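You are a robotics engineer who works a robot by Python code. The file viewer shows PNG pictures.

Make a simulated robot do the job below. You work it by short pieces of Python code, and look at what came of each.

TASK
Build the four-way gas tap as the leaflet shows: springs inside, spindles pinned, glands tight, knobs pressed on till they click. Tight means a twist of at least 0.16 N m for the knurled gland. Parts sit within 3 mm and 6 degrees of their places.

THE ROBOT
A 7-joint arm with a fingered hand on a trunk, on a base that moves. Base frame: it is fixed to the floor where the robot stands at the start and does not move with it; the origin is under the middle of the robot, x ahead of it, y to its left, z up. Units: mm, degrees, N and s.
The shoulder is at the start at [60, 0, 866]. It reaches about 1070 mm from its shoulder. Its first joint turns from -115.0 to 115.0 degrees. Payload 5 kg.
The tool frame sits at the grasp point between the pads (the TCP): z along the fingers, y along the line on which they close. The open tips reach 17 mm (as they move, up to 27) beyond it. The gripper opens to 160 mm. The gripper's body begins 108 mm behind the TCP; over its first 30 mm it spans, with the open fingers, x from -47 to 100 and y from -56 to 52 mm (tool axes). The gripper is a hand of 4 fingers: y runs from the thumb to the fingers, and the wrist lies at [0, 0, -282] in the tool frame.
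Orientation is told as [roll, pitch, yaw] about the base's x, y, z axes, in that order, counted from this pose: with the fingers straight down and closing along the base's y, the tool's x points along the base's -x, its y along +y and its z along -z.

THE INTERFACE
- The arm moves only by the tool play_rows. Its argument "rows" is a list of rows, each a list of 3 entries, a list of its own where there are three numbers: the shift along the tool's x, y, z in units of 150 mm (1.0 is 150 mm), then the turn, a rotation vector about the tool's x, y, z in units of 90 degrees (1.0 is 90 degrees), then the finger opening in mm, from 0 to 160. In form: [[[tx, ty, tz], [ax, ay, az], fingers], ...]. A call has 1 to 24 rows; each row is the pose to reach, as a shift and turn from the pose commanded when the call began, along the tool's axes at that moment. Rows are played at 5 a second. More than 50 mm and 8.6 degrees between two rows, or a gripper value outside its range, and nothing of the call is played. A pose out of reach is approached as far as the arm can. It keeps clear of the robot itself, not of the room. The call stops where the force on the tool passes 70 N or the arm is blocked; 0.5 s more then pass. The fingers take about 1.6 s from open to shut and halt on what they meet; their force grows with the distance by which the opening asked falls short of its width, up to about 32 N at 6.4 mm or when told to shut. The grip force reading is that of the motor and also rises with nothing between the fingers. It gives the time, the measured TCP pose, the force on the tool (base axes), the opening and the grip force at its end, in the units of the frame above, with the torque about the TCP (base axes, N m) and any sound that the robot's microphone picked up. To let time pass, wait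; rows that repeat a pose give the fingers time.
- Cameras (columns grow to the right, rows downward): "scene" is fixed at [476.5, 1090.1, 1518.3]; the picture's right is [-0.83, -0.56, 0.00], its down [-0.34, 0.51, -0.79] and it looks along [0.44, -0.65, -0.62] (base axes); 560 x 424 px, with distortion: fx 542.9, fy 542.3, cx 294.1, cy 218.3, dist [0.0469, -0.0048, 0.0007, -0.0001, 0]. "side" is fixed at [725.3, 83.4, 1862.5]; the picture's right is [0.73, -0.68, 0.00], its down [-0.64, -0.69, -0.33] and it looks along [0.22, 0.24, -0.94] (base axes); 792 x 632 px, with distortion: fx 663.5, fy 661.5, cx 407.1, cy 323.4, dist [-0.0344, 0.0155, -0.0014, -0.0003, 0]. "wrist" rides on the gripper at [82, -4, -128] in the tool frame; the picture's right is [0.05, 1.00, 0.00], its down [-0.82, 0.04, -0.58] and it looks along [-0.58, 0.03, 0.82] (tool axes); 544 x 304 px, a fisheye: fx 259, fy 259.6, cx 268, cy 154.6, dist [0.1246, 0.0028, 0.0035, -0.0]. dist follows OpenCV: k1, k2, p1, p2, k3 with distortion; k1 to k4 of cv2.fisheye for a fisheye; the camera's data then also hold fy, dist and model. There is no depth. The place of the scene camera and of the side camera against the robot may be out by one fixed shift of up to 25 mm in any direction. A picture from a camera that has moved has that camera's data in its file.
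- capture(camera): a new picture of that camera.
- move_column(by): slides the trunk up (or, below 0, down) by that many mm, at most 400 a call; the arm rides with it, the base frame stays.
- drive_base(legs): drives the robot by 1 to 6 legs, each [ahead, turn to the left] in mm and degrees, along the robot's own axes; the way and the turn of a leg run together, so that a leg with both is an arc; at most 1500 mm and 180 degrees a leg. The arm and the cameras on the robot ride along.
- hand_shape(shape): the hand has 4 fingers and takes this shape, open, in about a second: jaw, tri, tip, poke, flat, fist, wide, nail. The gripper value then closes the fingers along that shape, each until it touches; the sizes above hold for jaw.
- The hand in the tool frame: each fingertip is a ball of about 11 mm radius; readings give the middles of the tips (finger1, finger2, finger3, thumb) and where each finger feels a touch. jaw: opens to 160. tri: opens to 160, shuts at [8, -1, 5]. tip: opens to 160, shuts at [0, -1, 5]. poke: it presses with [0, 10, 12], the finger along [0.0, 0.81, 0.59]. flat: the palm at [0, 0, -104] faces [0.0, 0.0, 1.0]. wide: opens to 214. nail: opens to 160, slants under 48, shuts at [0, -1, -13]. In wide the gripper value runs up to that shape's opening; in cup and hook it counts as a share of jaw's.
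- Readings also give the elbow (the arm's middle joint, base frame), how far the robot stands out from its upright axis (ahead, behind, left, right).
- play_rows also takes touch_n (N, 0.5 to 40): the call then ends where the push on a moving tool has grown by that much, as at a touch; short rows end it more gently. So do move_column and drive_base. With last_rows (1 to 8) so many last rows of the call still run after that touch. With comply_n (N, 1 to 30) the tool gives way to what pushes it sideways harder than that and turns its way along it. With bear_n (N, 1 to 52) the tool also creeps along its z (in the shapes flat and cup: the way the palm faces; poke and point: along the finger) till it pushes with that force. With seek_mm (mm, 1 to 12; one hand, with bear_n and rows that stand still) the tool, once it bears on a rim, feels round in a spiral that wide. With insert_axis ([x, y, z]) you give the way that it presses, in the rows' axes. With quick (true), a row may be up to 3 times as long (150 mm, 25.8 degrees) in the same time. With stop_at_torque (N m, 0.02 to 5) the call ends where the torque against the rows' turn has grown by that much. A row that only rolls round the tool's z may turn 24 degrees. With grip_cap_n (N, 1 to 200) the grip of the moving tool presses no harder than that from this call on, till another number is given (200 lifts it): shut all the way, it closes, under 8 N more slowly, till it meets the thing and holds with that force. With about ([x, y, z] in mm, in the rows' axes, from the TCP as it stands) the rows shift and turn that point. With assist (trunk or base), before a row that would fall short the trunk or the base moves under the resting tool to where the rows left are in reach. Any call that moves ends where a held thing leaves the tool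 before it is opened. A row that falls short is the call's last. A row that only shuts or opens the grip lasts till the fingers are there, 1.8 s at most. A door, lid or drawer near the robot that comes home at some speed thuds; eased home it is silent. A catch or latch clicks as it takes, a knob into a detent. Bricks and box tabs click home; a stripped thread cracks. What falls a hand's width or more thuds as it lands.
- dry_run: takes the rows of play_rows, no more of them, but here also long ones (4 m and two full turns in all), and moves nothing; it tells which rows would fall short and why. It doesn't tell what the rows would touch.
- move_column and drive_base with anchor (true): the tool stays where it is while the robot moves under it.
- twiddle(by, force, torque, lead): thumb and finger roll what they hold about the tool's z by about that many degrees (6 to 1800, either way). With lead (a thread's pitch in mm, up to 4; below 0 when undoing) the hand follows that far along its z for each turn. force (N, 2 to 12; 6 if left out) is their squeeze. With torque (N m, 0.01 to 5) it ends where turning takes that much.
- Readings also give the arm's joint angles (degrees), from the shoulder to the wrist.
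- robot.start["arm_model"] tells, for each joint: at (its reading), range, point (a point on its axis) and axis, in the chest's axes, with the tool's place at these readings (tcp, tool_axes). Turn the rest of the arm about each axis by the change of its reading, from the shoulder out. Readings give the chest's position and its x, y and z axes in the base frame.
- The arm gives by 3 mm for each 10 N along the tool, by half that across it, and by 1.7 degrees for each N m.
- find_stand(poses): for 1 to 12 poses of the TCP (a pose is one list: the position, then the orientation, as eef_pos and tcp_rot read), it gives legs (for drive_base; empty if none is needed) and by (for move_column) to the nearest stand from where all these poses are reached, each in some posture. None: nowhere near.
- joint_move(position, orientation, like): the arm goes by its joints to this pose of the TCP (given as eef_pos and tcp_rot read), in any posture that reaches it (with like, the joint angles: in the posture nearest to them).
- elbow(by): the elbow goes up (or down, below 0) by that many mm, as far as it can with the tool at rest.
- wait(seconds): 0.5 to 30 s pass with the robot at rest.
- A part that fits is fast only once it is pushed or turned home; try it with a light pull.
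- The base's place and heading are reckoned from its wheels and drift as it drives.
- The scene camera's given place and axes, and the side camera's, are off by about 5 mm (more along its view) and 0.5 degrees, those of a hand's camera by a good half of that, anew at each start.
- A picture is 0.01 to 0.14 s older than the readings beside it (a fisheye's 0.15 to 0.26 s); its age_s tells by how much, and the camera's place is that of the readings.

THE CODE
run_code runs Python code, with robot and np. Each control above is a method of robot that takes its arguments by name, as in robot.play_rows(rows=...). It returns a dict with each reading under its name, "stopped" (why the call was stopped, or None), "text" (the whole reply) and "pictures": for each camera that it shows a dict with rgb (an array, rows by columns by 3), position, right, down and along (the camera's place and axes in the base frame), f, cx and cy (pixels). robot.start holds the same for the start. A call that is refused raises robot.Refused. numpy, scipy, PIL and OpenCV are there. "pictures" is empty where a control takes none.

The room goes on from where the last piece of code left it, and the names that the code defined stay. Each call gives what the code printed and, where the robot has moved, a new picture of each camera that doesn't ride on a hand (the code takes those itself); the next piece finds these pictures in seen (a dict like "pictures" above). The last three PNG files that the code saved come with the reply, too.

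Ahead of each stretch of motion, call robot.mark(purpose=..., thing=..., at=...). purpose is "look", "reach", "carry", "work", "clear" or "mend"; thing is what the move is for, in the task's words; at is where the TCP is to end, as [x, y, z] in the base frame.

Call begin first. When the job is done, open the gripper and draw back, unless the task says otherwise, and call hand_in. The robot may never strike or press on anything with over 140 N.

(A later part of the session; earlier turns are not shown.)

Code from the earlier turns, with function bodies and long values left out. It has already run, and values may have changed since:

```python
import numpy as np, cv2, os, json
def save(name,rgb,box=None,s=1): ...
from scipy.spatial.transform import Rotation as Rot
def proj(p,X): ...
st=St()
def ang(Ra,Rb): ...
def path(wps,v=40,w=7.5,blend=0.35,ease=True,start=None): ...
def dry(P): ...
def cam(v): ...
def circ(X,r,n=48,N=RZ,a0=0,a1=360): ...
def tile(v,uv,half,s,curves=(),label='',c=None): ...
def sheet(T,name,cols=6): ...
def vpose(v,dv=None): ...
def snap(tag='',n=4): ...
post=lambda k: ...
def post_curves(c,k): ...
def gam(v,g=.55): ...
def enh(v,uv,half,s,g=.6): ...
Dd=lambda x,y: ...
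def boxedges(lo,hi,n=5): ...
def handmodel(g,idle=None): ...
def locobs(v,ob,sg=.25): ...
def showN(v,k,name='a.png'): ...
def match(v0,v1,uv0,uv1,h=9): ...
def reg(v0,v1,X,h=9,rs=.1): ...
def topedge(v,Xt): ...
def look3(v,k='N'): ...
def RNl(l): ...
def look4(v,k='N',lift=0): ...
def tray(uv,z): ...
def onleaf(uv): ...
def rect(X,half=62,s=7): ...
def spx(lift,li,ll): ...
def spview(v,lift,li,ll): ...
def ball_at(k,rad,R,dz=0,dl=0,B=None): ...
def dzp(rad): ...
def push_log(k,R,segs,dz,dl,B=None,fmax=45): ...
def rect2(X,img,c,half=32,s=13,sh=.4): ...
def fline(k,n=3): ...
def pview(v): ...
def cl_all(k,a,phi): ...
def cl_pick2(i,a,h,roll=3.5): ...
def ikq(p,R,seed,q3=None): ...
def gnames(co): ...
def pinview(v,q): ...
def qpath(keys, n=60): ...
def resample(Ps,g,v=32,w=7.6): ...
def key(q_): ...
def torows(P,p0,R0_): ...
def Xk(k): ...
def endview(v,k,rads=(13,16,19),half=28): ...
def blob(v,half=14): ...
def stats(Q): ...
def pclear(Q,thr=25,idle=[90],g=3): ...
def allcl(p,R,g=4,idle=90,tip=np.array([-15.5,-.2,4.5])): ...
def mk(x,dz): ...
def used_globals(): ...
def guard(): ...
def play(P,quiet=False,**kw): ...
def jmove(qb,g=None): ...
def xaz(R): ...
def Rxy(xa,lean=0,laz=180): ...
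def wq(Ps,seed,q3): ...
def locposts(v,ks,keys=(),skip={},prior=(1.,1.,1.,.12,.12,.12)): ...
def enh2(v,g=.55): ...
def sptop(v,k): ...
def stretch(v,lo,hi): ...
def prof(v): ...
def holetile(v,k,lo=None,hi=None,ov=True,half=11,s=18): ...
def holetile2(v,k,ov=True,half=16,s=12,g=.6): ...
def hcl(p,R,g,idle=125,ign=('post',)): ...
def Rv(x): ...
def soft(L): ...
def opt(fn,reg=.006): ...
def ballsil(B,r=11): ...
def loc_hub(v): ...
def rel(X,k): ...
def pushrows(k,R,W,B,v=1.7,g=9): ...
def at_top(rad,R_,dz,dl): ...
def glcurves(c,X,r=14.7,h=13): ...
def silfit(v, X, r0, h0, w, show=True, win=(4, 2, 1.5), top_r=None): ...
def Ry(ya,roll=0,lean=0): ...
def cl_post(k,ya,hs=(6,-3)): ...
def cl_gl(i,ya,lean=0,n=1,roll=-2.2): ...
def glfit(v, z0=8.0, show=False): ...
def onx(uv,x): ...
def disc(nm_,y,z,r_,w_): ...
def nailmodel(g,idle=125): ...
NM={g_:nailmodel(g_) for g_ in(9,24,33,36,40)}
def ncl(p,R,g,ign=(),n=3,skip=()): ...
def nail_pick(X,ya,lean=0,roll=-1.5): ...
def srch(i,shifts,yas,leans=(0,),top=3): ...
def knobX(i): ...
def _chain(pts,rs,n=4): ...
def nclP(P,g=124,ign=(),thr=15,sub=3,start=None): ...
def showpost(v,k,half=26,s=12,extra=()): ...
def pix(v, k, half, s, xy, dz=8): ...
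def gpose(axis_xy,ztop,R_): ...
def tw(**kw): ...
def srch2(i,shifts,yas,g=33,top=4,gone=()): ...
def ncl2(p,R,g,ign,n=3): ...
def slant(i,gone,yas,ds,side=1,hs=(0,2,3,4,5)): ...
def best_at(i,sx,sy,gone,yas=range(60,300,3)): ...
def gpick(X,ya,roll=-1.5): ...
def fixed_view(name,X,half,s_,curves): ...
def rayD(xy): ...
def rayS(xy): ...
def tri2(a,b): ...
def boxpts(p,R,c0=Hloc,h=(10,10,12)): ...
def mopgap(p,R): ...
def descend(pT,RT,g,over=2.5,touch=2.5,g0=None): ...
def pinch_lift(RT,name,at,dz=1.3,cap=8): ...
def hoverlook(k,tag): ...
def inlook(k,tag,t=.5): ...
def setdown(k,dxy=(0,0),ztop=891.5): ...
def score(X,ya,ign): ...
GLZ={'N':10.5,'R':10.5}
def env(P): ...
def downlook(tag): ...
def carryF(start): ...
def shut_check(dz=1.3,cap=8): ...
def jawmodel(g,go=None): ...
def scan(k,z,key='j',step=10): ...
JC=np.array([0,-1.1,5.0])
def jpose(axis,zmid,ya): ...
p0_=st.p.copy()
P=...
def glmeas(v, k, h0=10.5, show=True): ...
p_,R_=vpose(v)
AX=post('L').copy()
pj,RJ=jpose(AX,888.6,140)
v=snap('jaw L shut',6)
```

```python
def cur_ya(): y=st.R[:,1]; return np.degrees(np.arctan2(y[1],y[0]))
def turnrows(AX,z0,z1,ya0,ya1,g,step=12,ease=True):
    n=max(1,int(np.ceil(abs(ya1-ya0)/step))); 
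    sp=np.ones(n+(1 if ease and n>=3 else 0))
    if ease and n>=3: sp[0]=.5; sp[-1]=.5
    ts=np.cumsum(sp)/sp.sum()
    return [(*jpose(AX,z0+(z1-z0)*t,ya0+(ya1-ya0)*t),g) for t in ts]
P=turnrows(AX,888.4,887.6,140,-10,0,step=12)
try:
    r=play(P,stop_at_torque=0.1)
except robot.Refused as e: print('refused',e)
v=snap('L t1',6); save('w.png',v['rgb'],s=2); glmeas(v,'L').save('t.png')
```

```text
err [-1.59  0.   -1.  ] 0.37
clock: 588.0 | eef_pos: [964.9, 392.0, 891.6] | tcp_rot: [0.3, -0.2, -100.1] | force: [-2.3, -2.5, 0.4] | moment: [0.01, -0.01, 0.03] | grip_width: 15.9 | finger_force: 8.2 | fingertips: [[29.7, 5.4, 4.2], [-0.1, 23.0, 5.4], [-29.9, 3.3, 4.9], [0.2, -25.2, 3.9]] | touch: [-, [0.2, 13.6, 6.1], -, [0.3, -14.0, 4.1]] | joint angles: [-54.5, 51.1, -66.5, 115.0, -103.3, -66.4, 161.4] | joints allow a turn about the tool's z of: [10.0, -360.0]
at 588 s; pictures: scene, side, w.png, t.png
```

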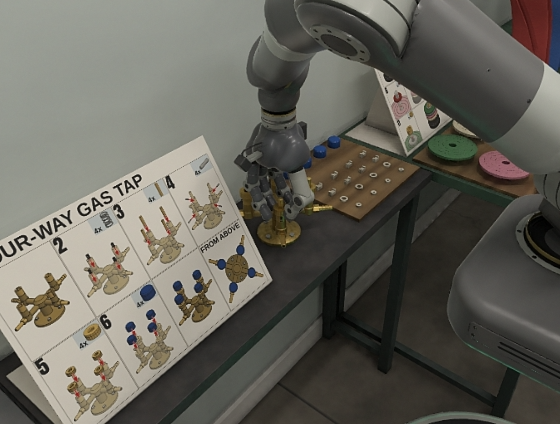

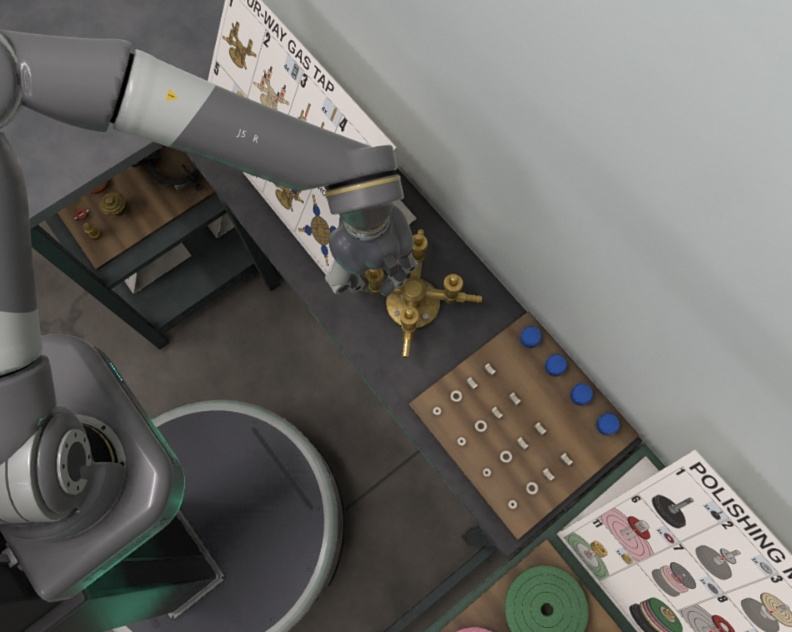

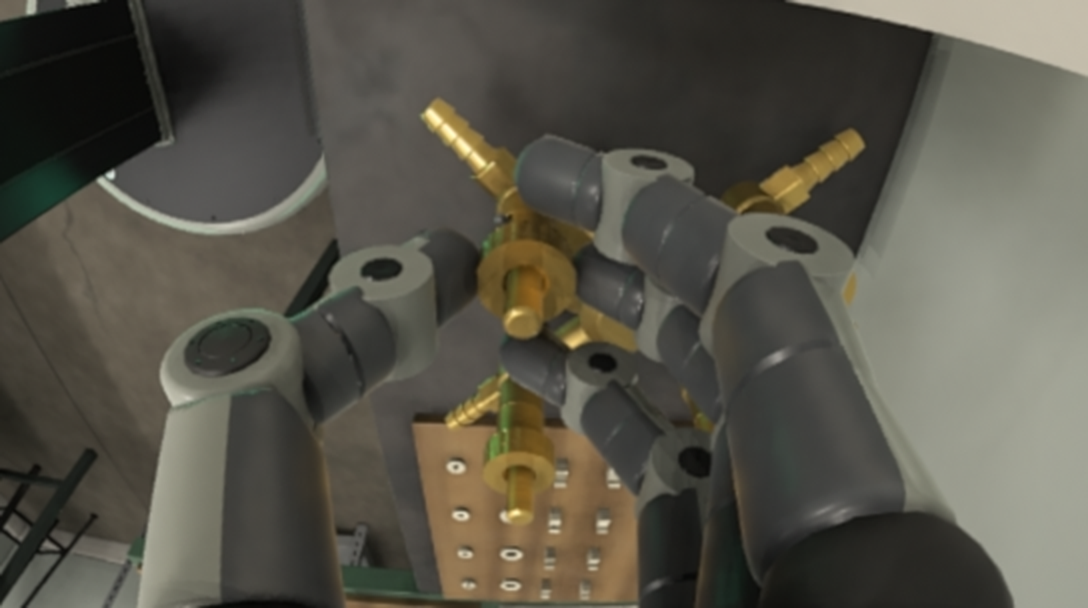

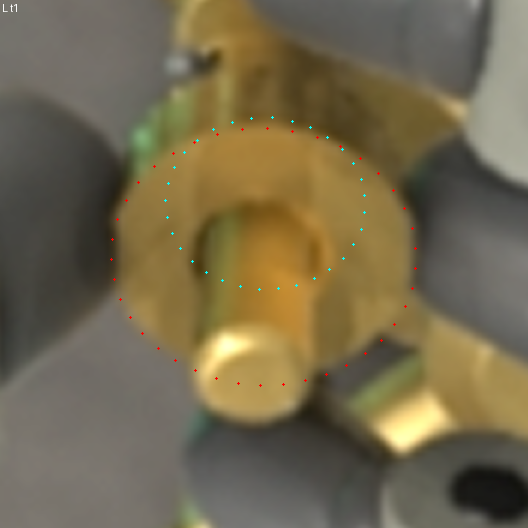

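```python
class TS: pass
TS.ya=-10; TS.z=887.6
def regrip(AX,ya1,z1,go=39,gc=18,cap=8,step=21):
    P=[(st.p.copy(),st.R.copy(),go)]+turnrows(AX,TS.z,z1,TS.ya,ya1,go,step=step)
    P+=[(P[-1][0],P[-1][1],gc)]*2
    assert len(P)<=24
    r=play(P,grip_cap_n=cap); TS.ya,TS.z=ya1,z1; return r
def stroke(AX,ya1,pitch,gc=18,step=16,tq=.1,**kw):
    ya0,z0=TS.ya,TS.z; z1=z0-pitch*(ya0-ya1)/360
    P=turnrows(AX,z0,z1,ya0,ya1,gc,step=step); assert len(P)<=24
    r=play(P,stop_at_torque=tq,**kw)
    if r['stopped']:
        y=cur_ya(); y+=360*np.round(((ya0+ya1)/2-y)/360); TS.ya=y; TS.z=z0-pitch*(ya0-y)/360; print('stopped at ya',y)
    else: TS.ya,TS.z=ya1,z1
    return r
r=regrip(AX,330,887.6)
v=snap('L g2',6); a=glmeas(v,'L',9.7)
print('mid',r['finger_force'])
if r['finger_force']>5:
    r=stroke(AX,-10,2.0)
    v=snap('L t2',6); sheet([a,glmeas(v,'L',8)],'t.png',2)
else: a.save('t.png')
```

```text
err [-0.86  0.46 -0.9 ] 0.17
clock: 594.5 | eef_pos: [965.5, 392.1, 891.7] | tcp_rot: [0.1, -0.1, -119.9] | force: [-3.6, 2.9, 0.4] | mean force: [-2.35, 1.84, 0.06] | moment: [-0.01, -0.02, 0.02] | grip_width: 23.7 | finger_force: 7.8 | fingertips: [[30.1, 18.4, 5.0], [0.3, 24.2, 6.4], [-30.2, 17.2, 5.2], [0.3, -24.4, 3.4]] | touch: [-, [0.4, 14.9, 6.6], -, [0.3, -14.0, 3.5]] | joint angles: [-17.1, 29.1, -16.6, 114.9, -155.7, -43.9, -150.7] | joints allow a turn about the tool's z of: [350.0, -20.0]
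mid 7.8
err [-1.49  1.1   0.19] 0.33
clock: 599.5 | eef_pos: [965.0, 393.1, 890.9] | tcp_rot: [-0.1, -0.3, -100.1] | force: [-3.0, -0.1, 1.8] | moment: [0.01, 0.0, 0.01] | grip_width: 21.9 | finger_force: 8.0 | fingertips: [[30.1, 17.8, 5.4], [0.3, 24.2, 6.4], [-30.2, 17.8, 4.5], [0.3, -24.4, 3.4]] | touch: [-, [0.5, 15.3, 5.6], -, [0.1, -14.2, 3.6]] | joint angles: [-54.7, 51.8, -67.0, 114.9, -102.7, -67.2, 161.4] | joints allow a turn about the tool's z of: [10.0, -360.0]
at 599 s; pictures: scene, side, t.png
```

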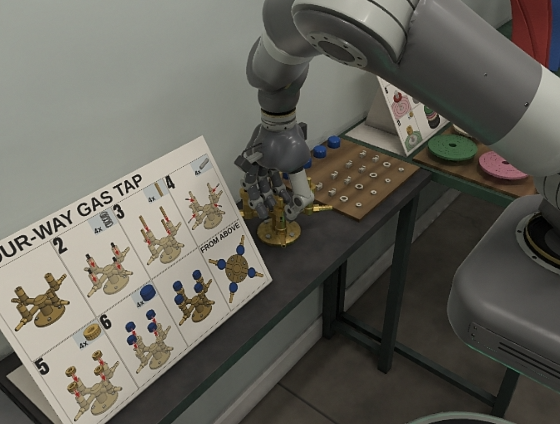

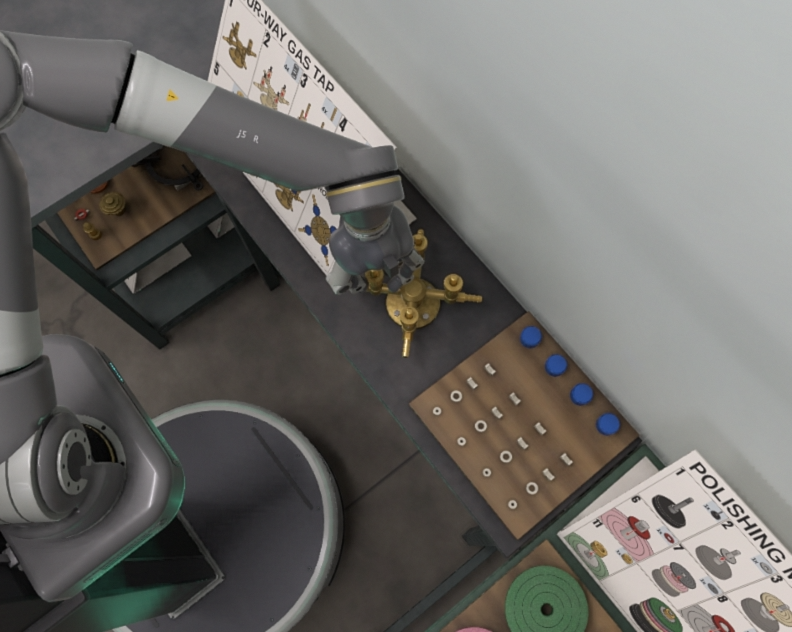

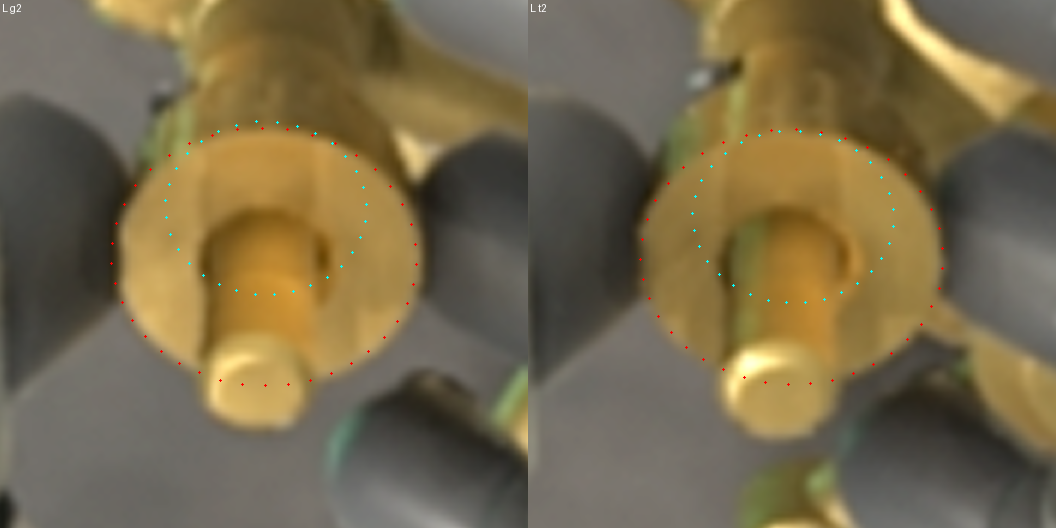

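```python
T=[]
for i in range(2):
    r=regrip(AX,330,TS.z+.3)
    r=stroke(AX,-10,1.5,step=18)
    v=snap(f'L t{3+i}',6); T.append(glmeas(v,'L',6.6-1.4*i))
    if r['stopped']: break
sheet(T,'t.png',2); print(TS.ya,TS.z)
```

```text
err [-1.46  1.86 -0.61] 0.37
clock: 605.9 | eef_pos: [964.9, 393.5, 890.4] | tcp_rot: [0.1, -0.3, -120.2] | force: [-3.5, 1.4, -0.9] | mean force: [-2.76, 1.16, -0.07] | moment: [-0.03, 0.02, 0.05] | grip_width: 23.8 | finger_force: 8.1 | fingertips: [[29.1, 19.2, 4.8], [0.3, 24.2, 6.4], [-29.9, 18.2, 4.7], [0.3, -24.4, 3.4]] | touch: [-, [0.0, 15.7, 6.5], -, [-0.2, -13.9, 4.1]] | joint angles: [-21.4, 30.0, -21.6, 115.0, -151.5, -44.2, -153.7] | joints allow a turn about the tool's z of: [350.0, -20.0]
err [-2.39 -0.5   0.31] 0.22
clock: 610.2 | eef_pos: [964.1, 391.5, 889.9] | tcp_rot: [-0.2, -0.1, -100.0] | force: [-3.4, -0.9, 1.4] | moment: [0.0, 0.03, 0.03] | grip_width: 21.0 | finger_force: 7.5 | fingertips: [[29.8, 16.8, 5.2], [0.3, 24.2, 6.4], [-30.1, 16.8, 5.3], [0.3, -24.4, 3.4]] | touch: [-, [-0.2, 14.8, 5.7], -, [-0.1, -12.6, 3.9]] | joint angles: [-54.4, 52.3, -66.9, 114.7, -102.1, -67.7, 161.1] | joints allow a turn about the tool's z of: [10.0, -360.0]
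err [-1.16 -0.04 -0.89] 0.24
clock: 616.9 | eef_pos: [965.2, 391.6, 889.0] | tcp_rot: [0.1, 0.2, -119.9] | force: [-1.4, 1.3, -0.3] | mean force: [-1.47, 0.66, 0.35] | moment: [-0.04, -0.03, 0.02] | grip_width: 25.5 | finger_force: 7.7 | fingertips: [[30.2, 19.3, 5.5], [0.5, 22.2, 7.2], [-29.4, 19.4, 4.4], [-0.1, -25.3, 3.3]] | touch: [-, [-1.1, 13.9, 6.9], -, [1.1, -13.9, 3.2]] | joint angles: [-21.1, 30.1, -21.4, 115.0, -151.3, -44.0, -154.3] | joints allow a turn about the tool's z of: [350.0, -20.0]
err [-1.59  0.3   0.62] 0.1
clock: 621.4 | eef_pos: [964.9, 392.3, 889.1] | tcp_rot: [0.0, 0.1, -100.0] | force: [-1.3, -1.3, 0.0] | moment: [0.01, 0.0, 0.01] | grip_width: 24.6 | finger_force: 8.1 | fingertips: [[30.2, 19.3, 5.5], [0.1, 24.2, 7.1], [-29.6, 17.9, 4.4], [-0.7, -23.9, 2.6]] | touch: [-, [-0.1, 14.6, 7.2], -, [0.5, -13.7, 3.3]] | joint angles: [-54.6, 52.4, -67.1, 115.0, -101.5, -67.4, 160.7] | joints allow a turn about the tool's z of: [10.0, -360.0]
-10 883.4777777777778
at 621 s; pictures: scene, side, t.png
```

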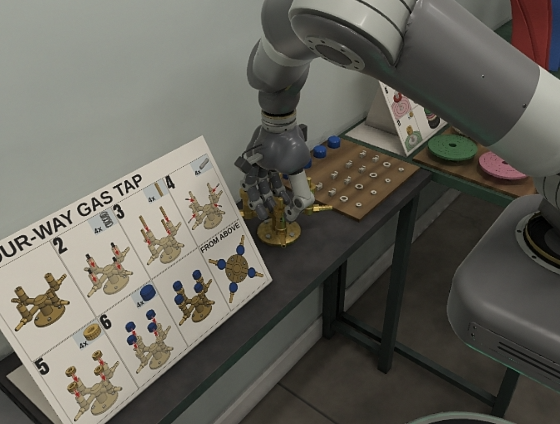

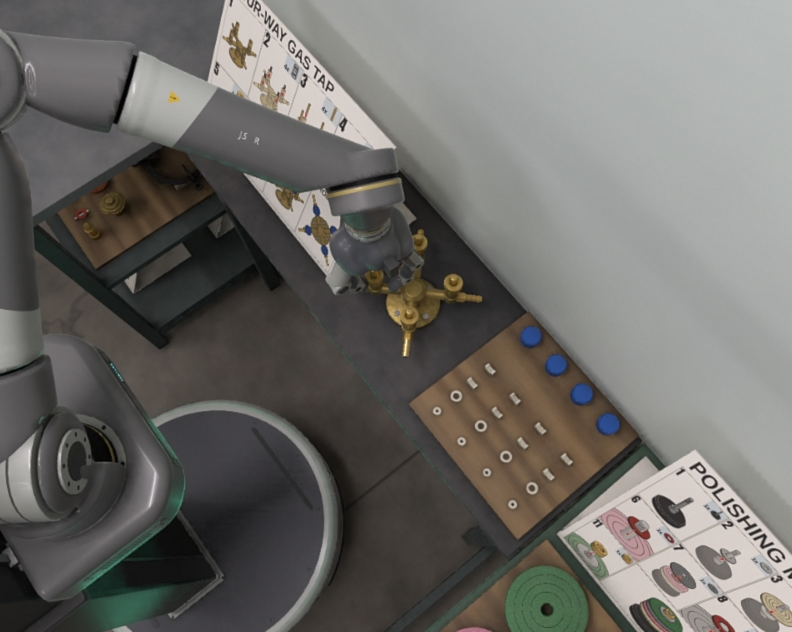

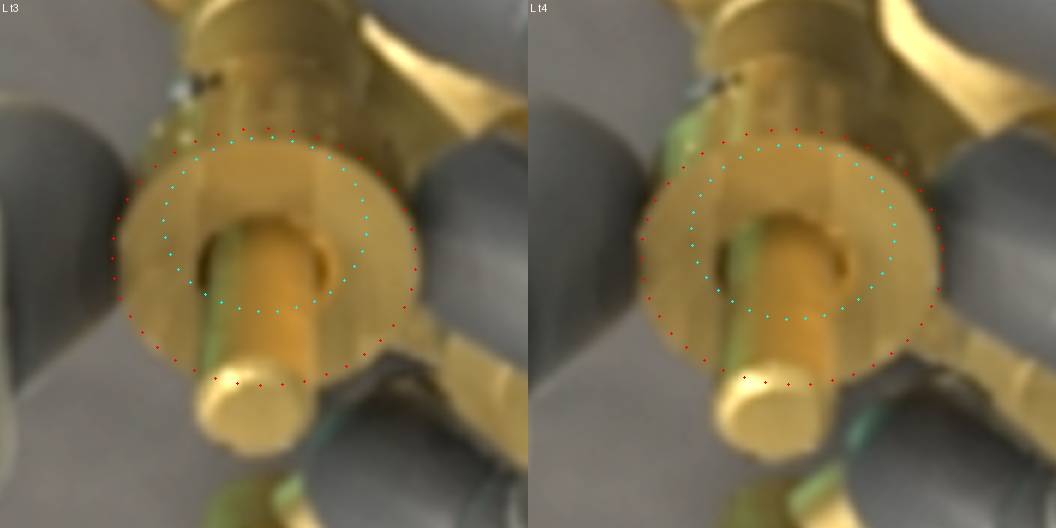

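```python
T=[]
for i in range(2):
    r=regrip(AX,330,TS.z+.1)
    r=stroke(AX,-10,1.5,step=16)
    v=snap(f'L t{5+i}',6); T.append(glmeas(v,'L',4.3-1.4*i))
    if r['stopped']: break
sheet(T,'t.png',2); print(TS.ya,TS.z)
```

```text
err [-1.36  0.56  0.42] 0.32
clock: 627.7 | eef_pos: [965.0, 392.2, 889.0] | tcp_rot: [0.3, 0.0, -119.9] | force: [-2.5, 0.8, 0.7] | mean force: [-2.17, 1.75, -0.37] | moment: [0.01, -0.02, -0.02] | grip_width: 25.0 | finger_force: 7.9 | fingertips: [[30.1, 20.0, 4.9], [0.3, 24.5, 5.4], [-29.9, 19.9, 4.4], [0.1, -23.3, 4.4]] | touch: [-, [0.4, 15.4, 6.0], -, [0.2, -14.1, 3.9]] | joint angles: [-22.7, 30.5, -23.1, 115.1, -149.8, -43.9, -155.6] | joints allow a turn about the tool's z of: [350.0, -20.0]
err [-0.19  0.8  -0.16] 0.32
clock: 632.7 | eef_pos: [966.3, 392.8, 887.0] | tcp_rot: [0.0, -0.1, -100.3] | force: [-1.5, 0.5, -0.3] | moment: [0.01, -0.02, 0.09] | grip_width: 23.5 | finger_force: 8.2 | fingertips: [[30.1, 19.0, 4.7], [-0.2, 22.5, 5.5], [-30.5, 18.3, 5.2], [0.1, -23.3, 4.4]] | touch: [-, [0.6, 15.1, 6.8], -, [-0.4, -13.6, 3.8]] | joint angles: [-54.9, 53.1, -67.4, 114.9, -100.8, -68.0, 160.8] | joints allow a turn about the tool's z of: [10.0, -360.0]
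err [-2.46  1.16 -1.26] 0.2
clock: 639.2 | eef_pos: [963.9, 392.8, 886.0] | tcp_rot: [0.2, 0.0, -120.0] | force: [-2.7, 1.0, -0.5] | mean force: [-2.82, 1.69, -0.09] | moment: [-0.05, 0.0, 0.0] | grip_width: 23.9 | finger_force: 8.2 | fingertips: [[30.2, 18.2, 5.9], [0.2, 23.9, 5.9], [-29.7, 19.9, 5.7], [0.1, -23.3, 4.4]] | touch: [-, [0.0, 15.3, 5.9], -, [-0.3, -13.5, 3.9]] | joint angles: [-23.4, 30.9, -24.0, 115.2, -148.9, -43.8, -156.2] | joints allow a turn about the tool's z of: [350.0, -20.0]
err [-2.09 -0.9   0.36] 0.17
clock: 644.2 | eef_pos: [964.4, 391.1, 886.2] | tcp_rot: [0.1, -0.1, -99.9] | force: [-4.0, -1.7, -0.5] | moment: [-0.01, -0.03, 0.06] | grip_width: 23.4 | finger_force: 7.9 | fingertips: [[30.2, 18.2, 5.9], [0.2, 23.9, 5.9], [-29.7, 19.9, 5.7], [0.1, -23.3, 4.4]] | touch: [-, [0.2, 15.3, 5.5], -, [0.2, -13.9, 4.0]] | joint angles: [-54.7, 53.0, -67.3, 115.2, -100.8, -67.4, 159.9] | joints allow a turn about the tool's z of: [10.0, -360.0]
-10 880.8444444444445
at 644 s; pictures: scene, side, t.png
```

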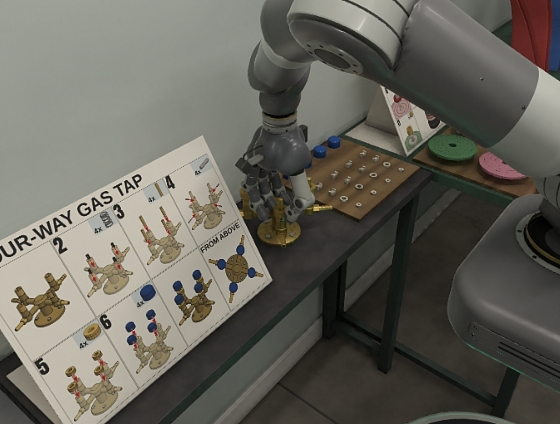

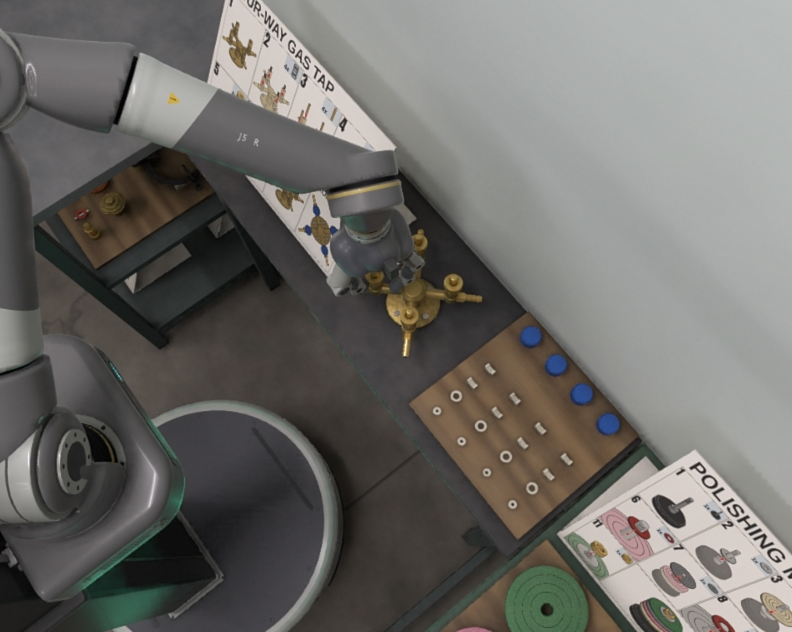

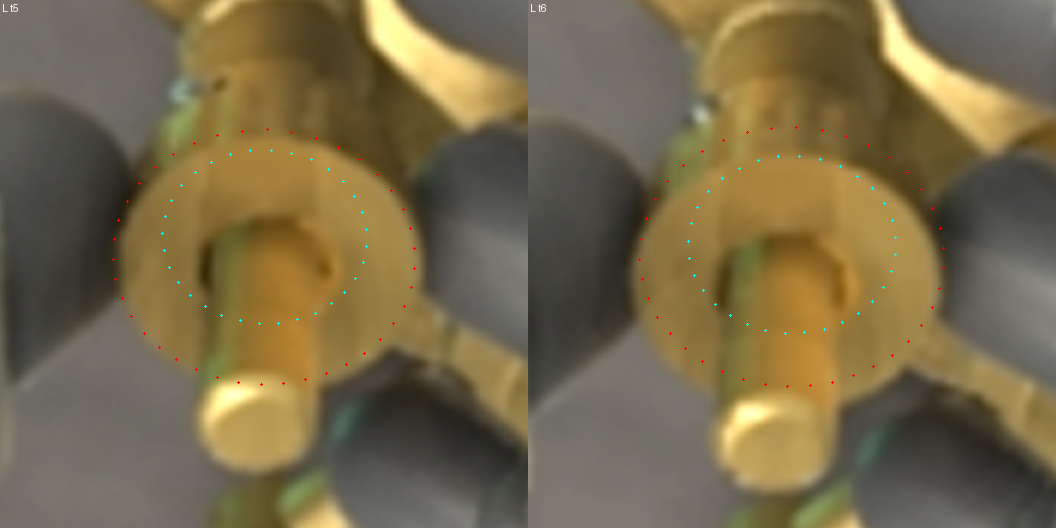

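```python
r=regrip(AX,70,882.0,gc=14,cap=26)
r=stroke(AX,-5,1.5,gc=14,step=4,tq=.22)
v=snap('L tight',6); glmeas(v,'L',4.3).save('t.png'); print(TS.ya)
```

```text
err [-1.79 -2.22 -0.9 ] 0.14
clock: 648.8 | eef_pos: [964.0, 391.0, 886.1] | tcp_rot: [0.1, 0.1, -20.0] | force: [-4.3, -7.7, -0.1] | mean force: [-2.33, -6.13, 0.43] | moment: [0.1, -0.05, 0.0] | grip_width: 21.9 | finger_force: 25.5 | fingertips: [[30.1, 10.8, 2.2], [0.2, 25.6, 5.9], [-30.4, 10.5, 2.3], [-0.2, -20.6, 3.4]] | touch: [-, [-1.3, 17.3, 5.5], -, [0.3, -12.4, 3.0]] | joint angles: [-51.5, 48.1, -62.0, 115.2, -107.7, -62.3, 81.5] | joints allow a turn about the tool's z of: [90.0, -280.0]
[resync] [-3.7  -3.09 -0.89]
clock: 653.0 | eef_pos: [962.8, 389.0, 885.8] | tcp_rot: [0.0, 0.2, -61.5] | force: [-2.7, -2.7, -0.2] | moment: [0.06, -0.02, 0.2] | grip_width: 20.1 | finger_force: 26.2 | fingertips: [[29.7, 10.0, 2.0], [0.4, 25.7, 6.6], [-29.3, 9.7, 2.0], [0.4, -20.0, 2.9]] | touch: [-, [0.3, 17.8, 7.1], -, [1.2, -11.0, 3.2]] | joint angles: [-53.5, 51.1, -65.5, 115.2, -103.4, -65.9, 122.0] | joints allow a turn about the tool's z of: [50.0, -330.0] | stopped in row 12: the torque grew by the amount asked; the commanded pose is now the measured one
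stopped at ya 28.500000000000004
28.500000000000004
at 653 s; pictures: scene, side, t.png
```

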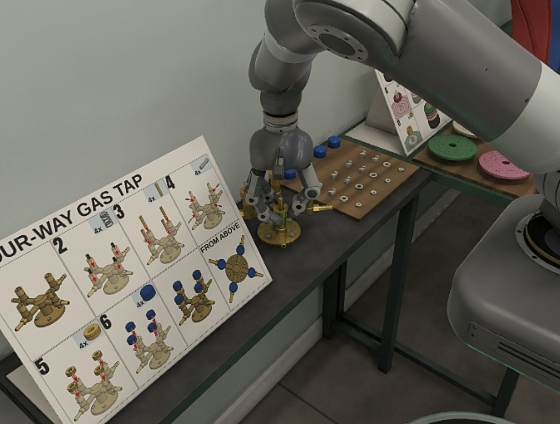

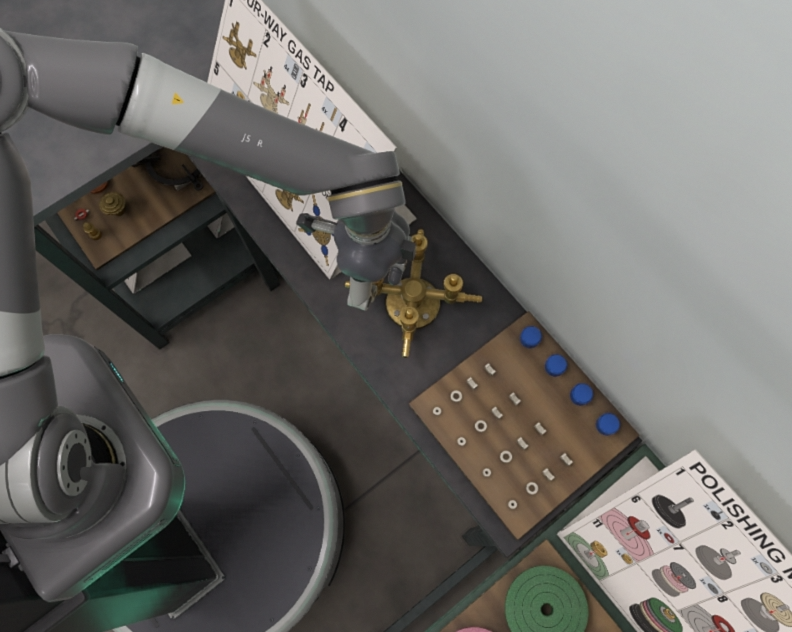

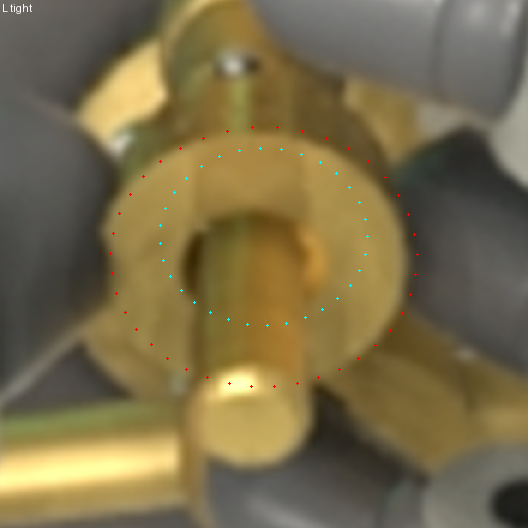

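```python
c_=robot.capture(camera='wrist'); print(c_.keys()); print(c_['text'])
M=[]
for i in range(2):
    r=robot.wait(seconds=.5); st.r=r; M.append(r['moment']); 
print(M, r['text'])
```

```text
dict_keys(['stopped', 'text', 'taken', 'pictures'])
taken
[[0.05, -0.05, 0.19], [0.03, -0.02, 0.19]] clock: 654.0
eef_pos: [962.8, 389.0, 886.0]
tcp_rot: [0.0, 0.2, -61.5]
force: [-3.1, -3.1, 1.1]
mean force: [-3.1, -2.65, 0.73]
moment: [0.03, -0.02, 0.19]
grip_width: 17.5
finger_force: 21.1
shape: jaw
fingertips: [[29.6, 10.4, 3.1], [0.4, 25.7, 6.6], [-30.4, 9.2, 2.9], [-0.2, -20.3, 3.5]]
touch: [-, [-0.4, 17.6, 6.8], -, [0.5, -10.7, 4.1]]
joint angles: [-53.6, 51.1, -65.6, 115.2, -103.4, -65.9, 122.1]
elbow: [707.7, 613.3, 1370.4]
trunk travel left (down, up): [-749.0, 241.0]
robot x, y, heading: [422.0, 404.2, -4.2]
stands out: [621.0, 302.0, 345.0, 345.0]
chest position: [419.5, 407.3, 1140.6]
chest axes: [[0.9972, -0.0752, 0.0002], [0.0752, 0.9972, 0.0001], [-0.0002, -0.0001, 1.0]]
at 654 s; pictures: scene, side
```

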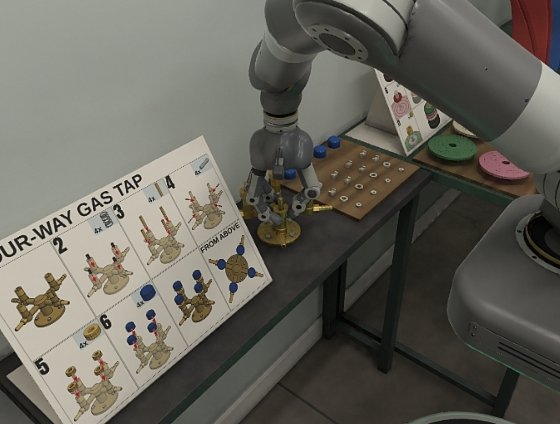

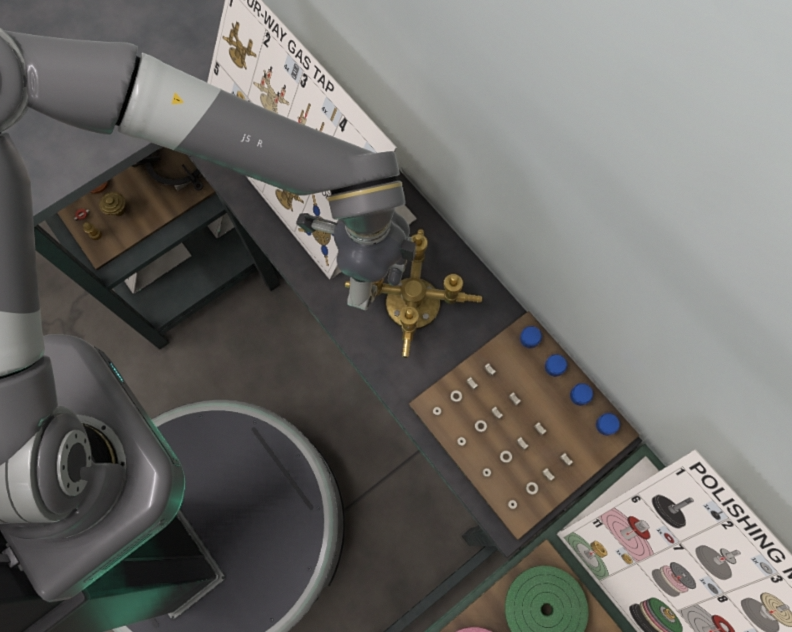

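```python
def nudge(deg=24,step=2,tq=.07,g=14,cap=30):
    p0,R0_=st.p.copy(),st.R.copy(); f=np.array(st.r['fingertips']); c=np.array([0,(f[1,1]+f[3,1])/2+.4,5]); A=p0+R0_@c; P=[]
    for a in np.arange(step,deg+.01,step):
        R_=Rot.from_rotvec([0,0,-np.radians(a)]).as_matrix()@R0_; P.append((A-R_@c,R_,g))
    y0=cur_ya(); r=play(P,stop_at_torque=tq,grip_cap_n=cap); d=(y0-cur_ya()+180)%360-180; TS.ya-=d; print('turned',round(d,1)); return r
r=nudge()
```

```text
err [-1.23  1.17  1.4 ] 0.59
clock: 656.8 | eef_pos: [961.2, 391.4, 887.2] | tcp_rot: [-0.5, -0.1, -85.4] | force: [-2.1, -1.4, 1.0] | moment: [0.04, -0.06, 0.1] | grip_width: 18.1 | finger_force: 21.5 | fingertips: [[29.3, 12.0, 3.5], [0.4, 25.7, 6.6], [-30.1, 9.9, 3.1], [-0.2, -20.3, 3.5]] | touch: [-, [-0.3, 18.3, 6.6], -, [-0.6, -10.6, 3.4]] | joint angles: [-54.5, 52.3, -66.8, 115.1, -102.1, -67.3, 146.2] | joints allow a turn about the tool's z of: [20.0, -350.0]
turned 24.0
at 657 s; pictures: scene, side
```

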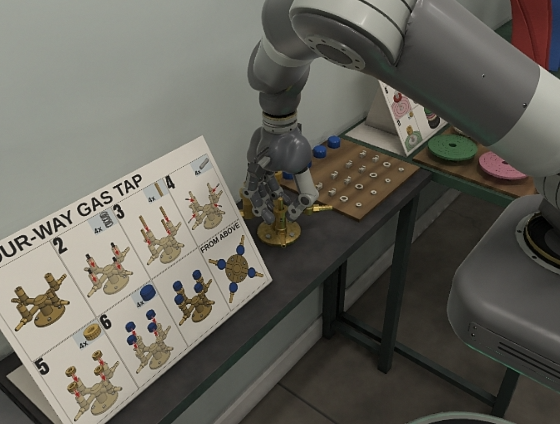

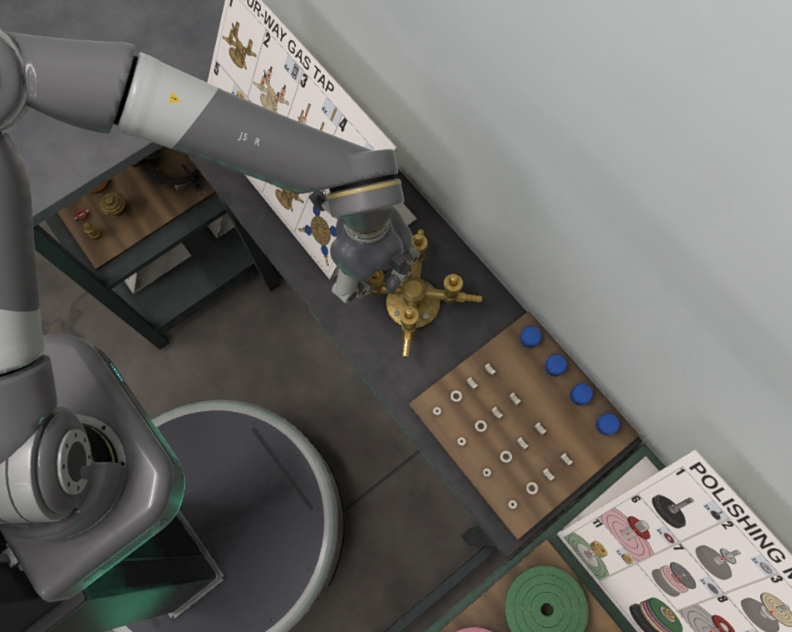

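```python
JC0=JC.copy()
def firm(AX,ya0,ya1,z,tq=.25,step=3):
    global JC
    # open, swing back, shut fully; the thumb is the stronger side, so the hand stands 3 mm toward it
    P=[(st.p.copy(),st.R.copy(),39)]+turnrows(AX,z,z,TS.ya,ya0,39,step=21)
    JC=np.array([0,1.8,5.]); pj,RJ=jpose(AX,z,ya0)
    P+=[(pj,RJ,30),(pj,RJ,0),(pj,RJ,0),(pj,RJ,0)]
    r=play(P,grip_cap_n=200); TS.ya,TS.z=ya0,z
    r=stroke(AX,ya1,1.5,gc=0,step=step,tq=tq); JC=JC0.copy(); return r
r=firm(AX,65,0,882.3)
v=snap('L tight2',6); glmeas(v,'L',4.3).save('t.png'); print(TS.ya)
```

```text
Traceback (most recent call last):
  File "code375", line 10, in <module>
    r=firm(AX,65,0,882.3)
  File "code375", line 8, in firm
    r=play(P,grip_cap_n=200); TS.ya,TS.z=ya0,z
  File "code240", line 13, in play
    return _play0(P,quiet,**kw)
  File "code11", line 44, in play
    Q=P[i:i+24]; r=robot.play_rows(rows=torows(Q,st.p,st.R),**kw); st.r=r; st.g=Q[-1][2]
                   ~~~~~~~~~~~~~~~^^^^^^^^^^^^^^^^^^^^^^^^^^^^^^^
Refused: row 2 steps farther than a row can; nothing moved
at 657 s; pictures: scene, side
```

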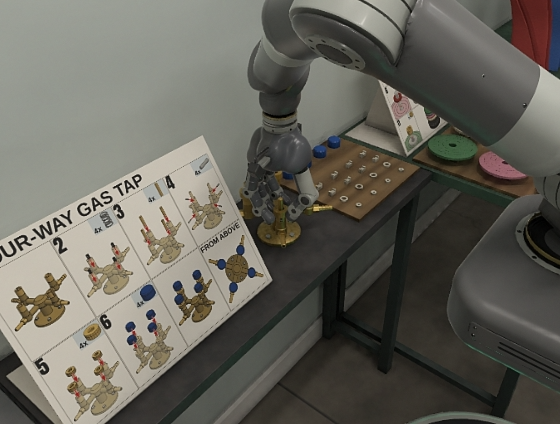

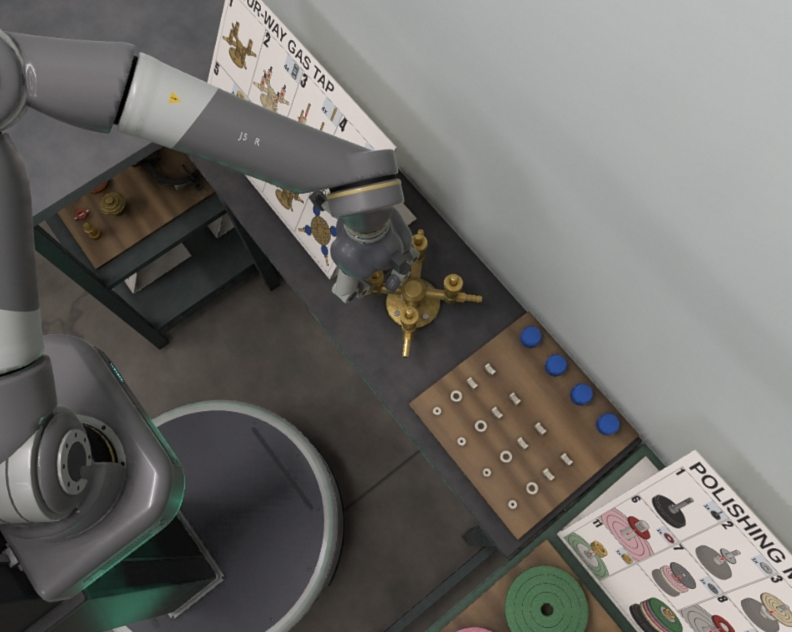

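```python
def backrows(AX,ya1,z1,go=39,step=21):
    y0=TS.ya; P=[(st.p.copy(),st.R.copy(),go)]
    if ya1-y0>8: 
        P+=[(*jpose(AX,z1,y0+7.5),go)]; n=int(np.ceil((ya1-y0-7.5-6)/step)); ys=np.r_[np.linspace(y0+7.5,ya1-6,n+1)[1:],ya1] if ya1-y0>14 else [ya1]
        P+=[(*jpose(AX,z1,y),go) for y in ys]
    else: P+=[(*jpose(AX,z1,ya1),go)]
    return P
def firm(AX,ya0,ya1,z,tq=.25,step=3):
    global JC
    JC=JC0.copy(); P=backrows(AX,ya0,z)
    JC=np.array([0,1.8,5.]); pj,RJ=jpose(AX,z,ya0)
    P+=[(pj,RJ,30),(pj,RJ,0),(pj,RJ,0),(pj,RJ,0)]
    try:
        r=play(P,grip_cap_n=200); TS.ya,TS.z=ya0,z
        r=stroke(AX,ya1,1.5,gc=0,step=step,tq=tq)
    finally: JC=JC0.copy()
    return r
print(TS.ya,cur_ya())
r=firm(AX,65,0,882.3)
v=snap('L tight2',6); glmeas(v,'L',4.3).save('t.png'); print(TS.ya)
```

```text
4.5000000000000036 4.500000000000003
err [-0.15  1.94  1.3 ] 0.42
clock: 660.6 | eef_pos: [964.5, 392.5, 888.6] | tcp_rot: [-0.4, 0.1, -24.9] | force: [0.8, 0.1, -0.1] | mean force: [-0.26, -0.24, 0.22] | moment: [-0.02, -0.03, 0.03] | grip_width: 20.5 | finger_force: 0.1 | fingertips: [[29.4, 9.5, 6.9], [0.4, 25.7, 6.6], [-29.7, 13.1, 6.3], [0.0, -28.1, 4.2]] | joint angles: [-52.6, 49.1, -63.3, 114.7, -107.1, -63.7, 87.4] | joints allow a turn about the tool's z of: [80.0, -290.0]
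err [-2.51  0.01  0.77] 0.78
clock: 668.8 | eef_pos: [961.1, 392.2, 887.8] | tcp_rot: [-0.3, -0.6, -89.6] | force: [-6.4, -5.8, 0.2] | moment: [-0.04, -0.02, 0.17] | grip_width: 11.8 | finger_force: 32.2 | fingertips: [[30.1, -8.4, -0.7], [0.2, 26.1, 6.0], [-29.6, -7.0, -1.3], [0.3, -20.3, 3.4]] | touch: [-, [-0.1, 17.7, 6.3], -, [0.9, -9.3, 2.7]] | joint angles: [-55.0, 52.4, -67.1, 115.2, -102.4, -67.1, 150.8] | joints allow a turn about the tool's z of: [20.0, -350.0]
0
at 669 s; pictures: scene, side, t.png
```

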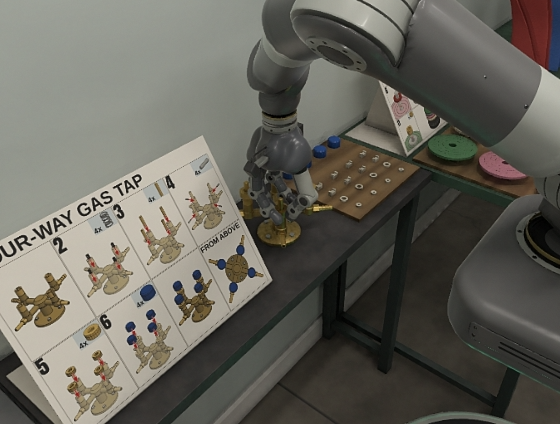

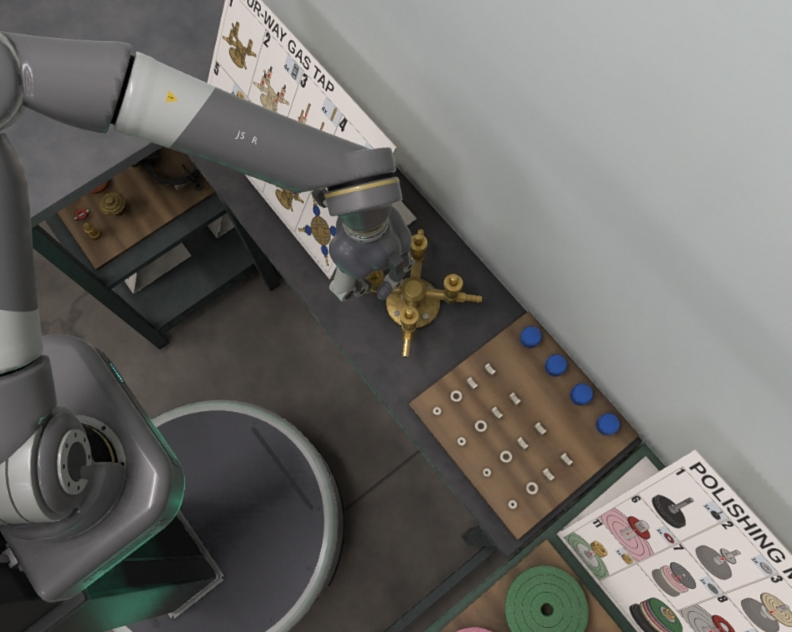

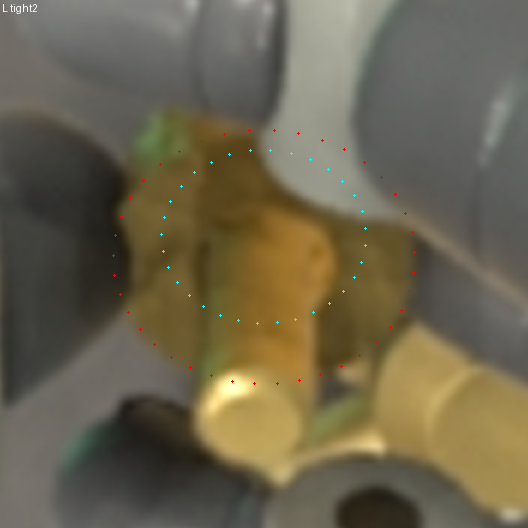

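```python
GLZ['L']=4.5
def transit(A0,A1,ya1,z1,go=39,n=18,ztop=950,via=None):
    y0=TS.ya; p0=st.p.copy(); P=[(p0,st.R.copy(),go),]
    c0=p0+st.R@JC0; 
    W=[(np.r_[A0[:2],c0[2]+8],np.eye(3),0),(np.r_[A0[:2],ztop-5],np.eye(3),0)]+([(via,np.eye(3),0)] if via is not None else [])+[(np.r_[A1[:2],ztop-5],np.eye(3),0),(np.r_[A1[:2],z1],np.eye(3),0)]
    L=sum(np.linalg.norm(b[0]-a[0]) for a,b in zip([(c0,)]+W,W))
    Q=path(W,v=L/(n-1.6),start=(c0,np.eye(3),0),blend=.3)
    sp=np.ones(len(Q)); sp[0]=.4; sp[-1]=.3; sp[-2]=.7; ts=np.cumsum(sp)/sp.sum()
    for (c,_,_),t in zip(Q,ts):
        R_=Ry(y0+(ya1-y0)*t); P.append((c-R_@JC0,R_,go))
    return P
NM['j39']=jawmodel(39)
AXN=post('N').copy()
P=transit(AX,AXN,325,888.4,n=19,ztop=955)
print(len(P),max(ang(a[1],b[1]) for a,b in zip(P,P[1:]))); nclP(P,g='j39',thr=12)
print(robot.dry_run(rows=torows(P,st.p,st.R))['text'])
```

```text
20 18.6781609195403
ncl: [('tipF-postL', (1.9, 0)), ('tipT-postN', (4.4, 19)), ('tipF-postN', (6.5, 17)), ('side-postR', (9.4, 19))]
every row is in reach
fingertips at the last pose, as now bent (base frame): [[969.0, 336.0, 895.0], [980.0, 291.0, 888.0], [937.0, 285.0, 895.0], [943.0, 318.0, 891.0]]
at 669 s; pictures: scene, side
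```

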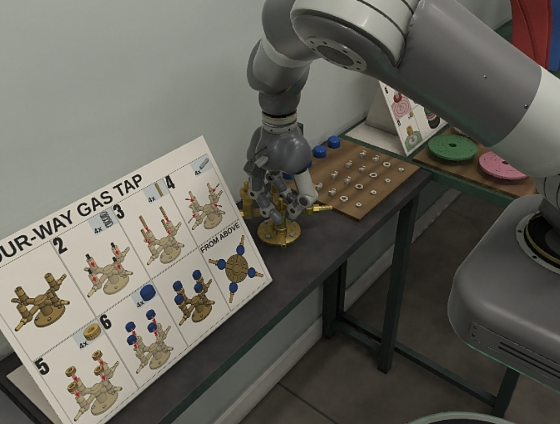

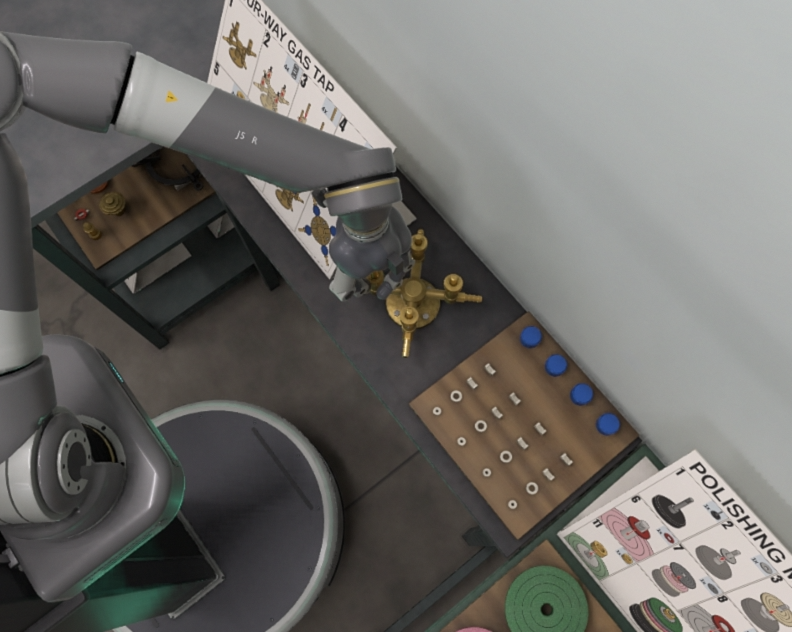

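```python
P=transit(AX,AXN,325,888.4,go=43,n=21,ztop=955); nclP(P,g='j39',thr=12)
robot.mark(purpose='reach',thing='gland on post N',at=[958,305,893])
r=play(P,quick=True); TS.ya,TS.z=325,888.4; AX=AXN
def jlook(k,h,tag):
    v=snap(tag,6); p_,R_=vpose(v); print('true-cmd',np.round(p_-st.p,2),np.round(np.degrees(Rot.from_matrix(R_@st.R.T).as_rotvec()),2)); glmeas(v,k,h).save('t.png'); save('w.png',v['rgb'],s=2); return v
v=jlook('N',10.3,'N arrive')
```

```text
ncl: [('tipF-postL', (1.9, 0)), ('tipT-postN', (4.4, 21)), ('tipF-postN', (6.1, 19)), ('side-postR', (9.4, 21))]
err [0.56 2.06 0.  ] 0.45
clock: 675.5 | eef_pos: [959.4, 306.2, 893.4] | tcp_rot: [0.0, -0.4, -125.2] | force: [0.0, 0.5, 0.5] | moment: [-0.02, -0.02, 0.0] | grip_width: 43.8 | finger_force: 0.0 | fingertips: [[30.4, 30.1, 6.3], [0.2, 32.8, 6.7], [-29.9, 30.2, 5.9], [0.0, -34.0, 4.1]] | joint angles: [-11.0, 29.9, -21.4, 114.0, -152.1, -45.3, -157.6] | joints allow a turn about the tool's z of: [350.0, -20.0]
true-cmd [0.28 1.98 0.41] [-0.37  0.23 -0.18]
at 676 s; pictures: scene, side, t.png, w.png
```

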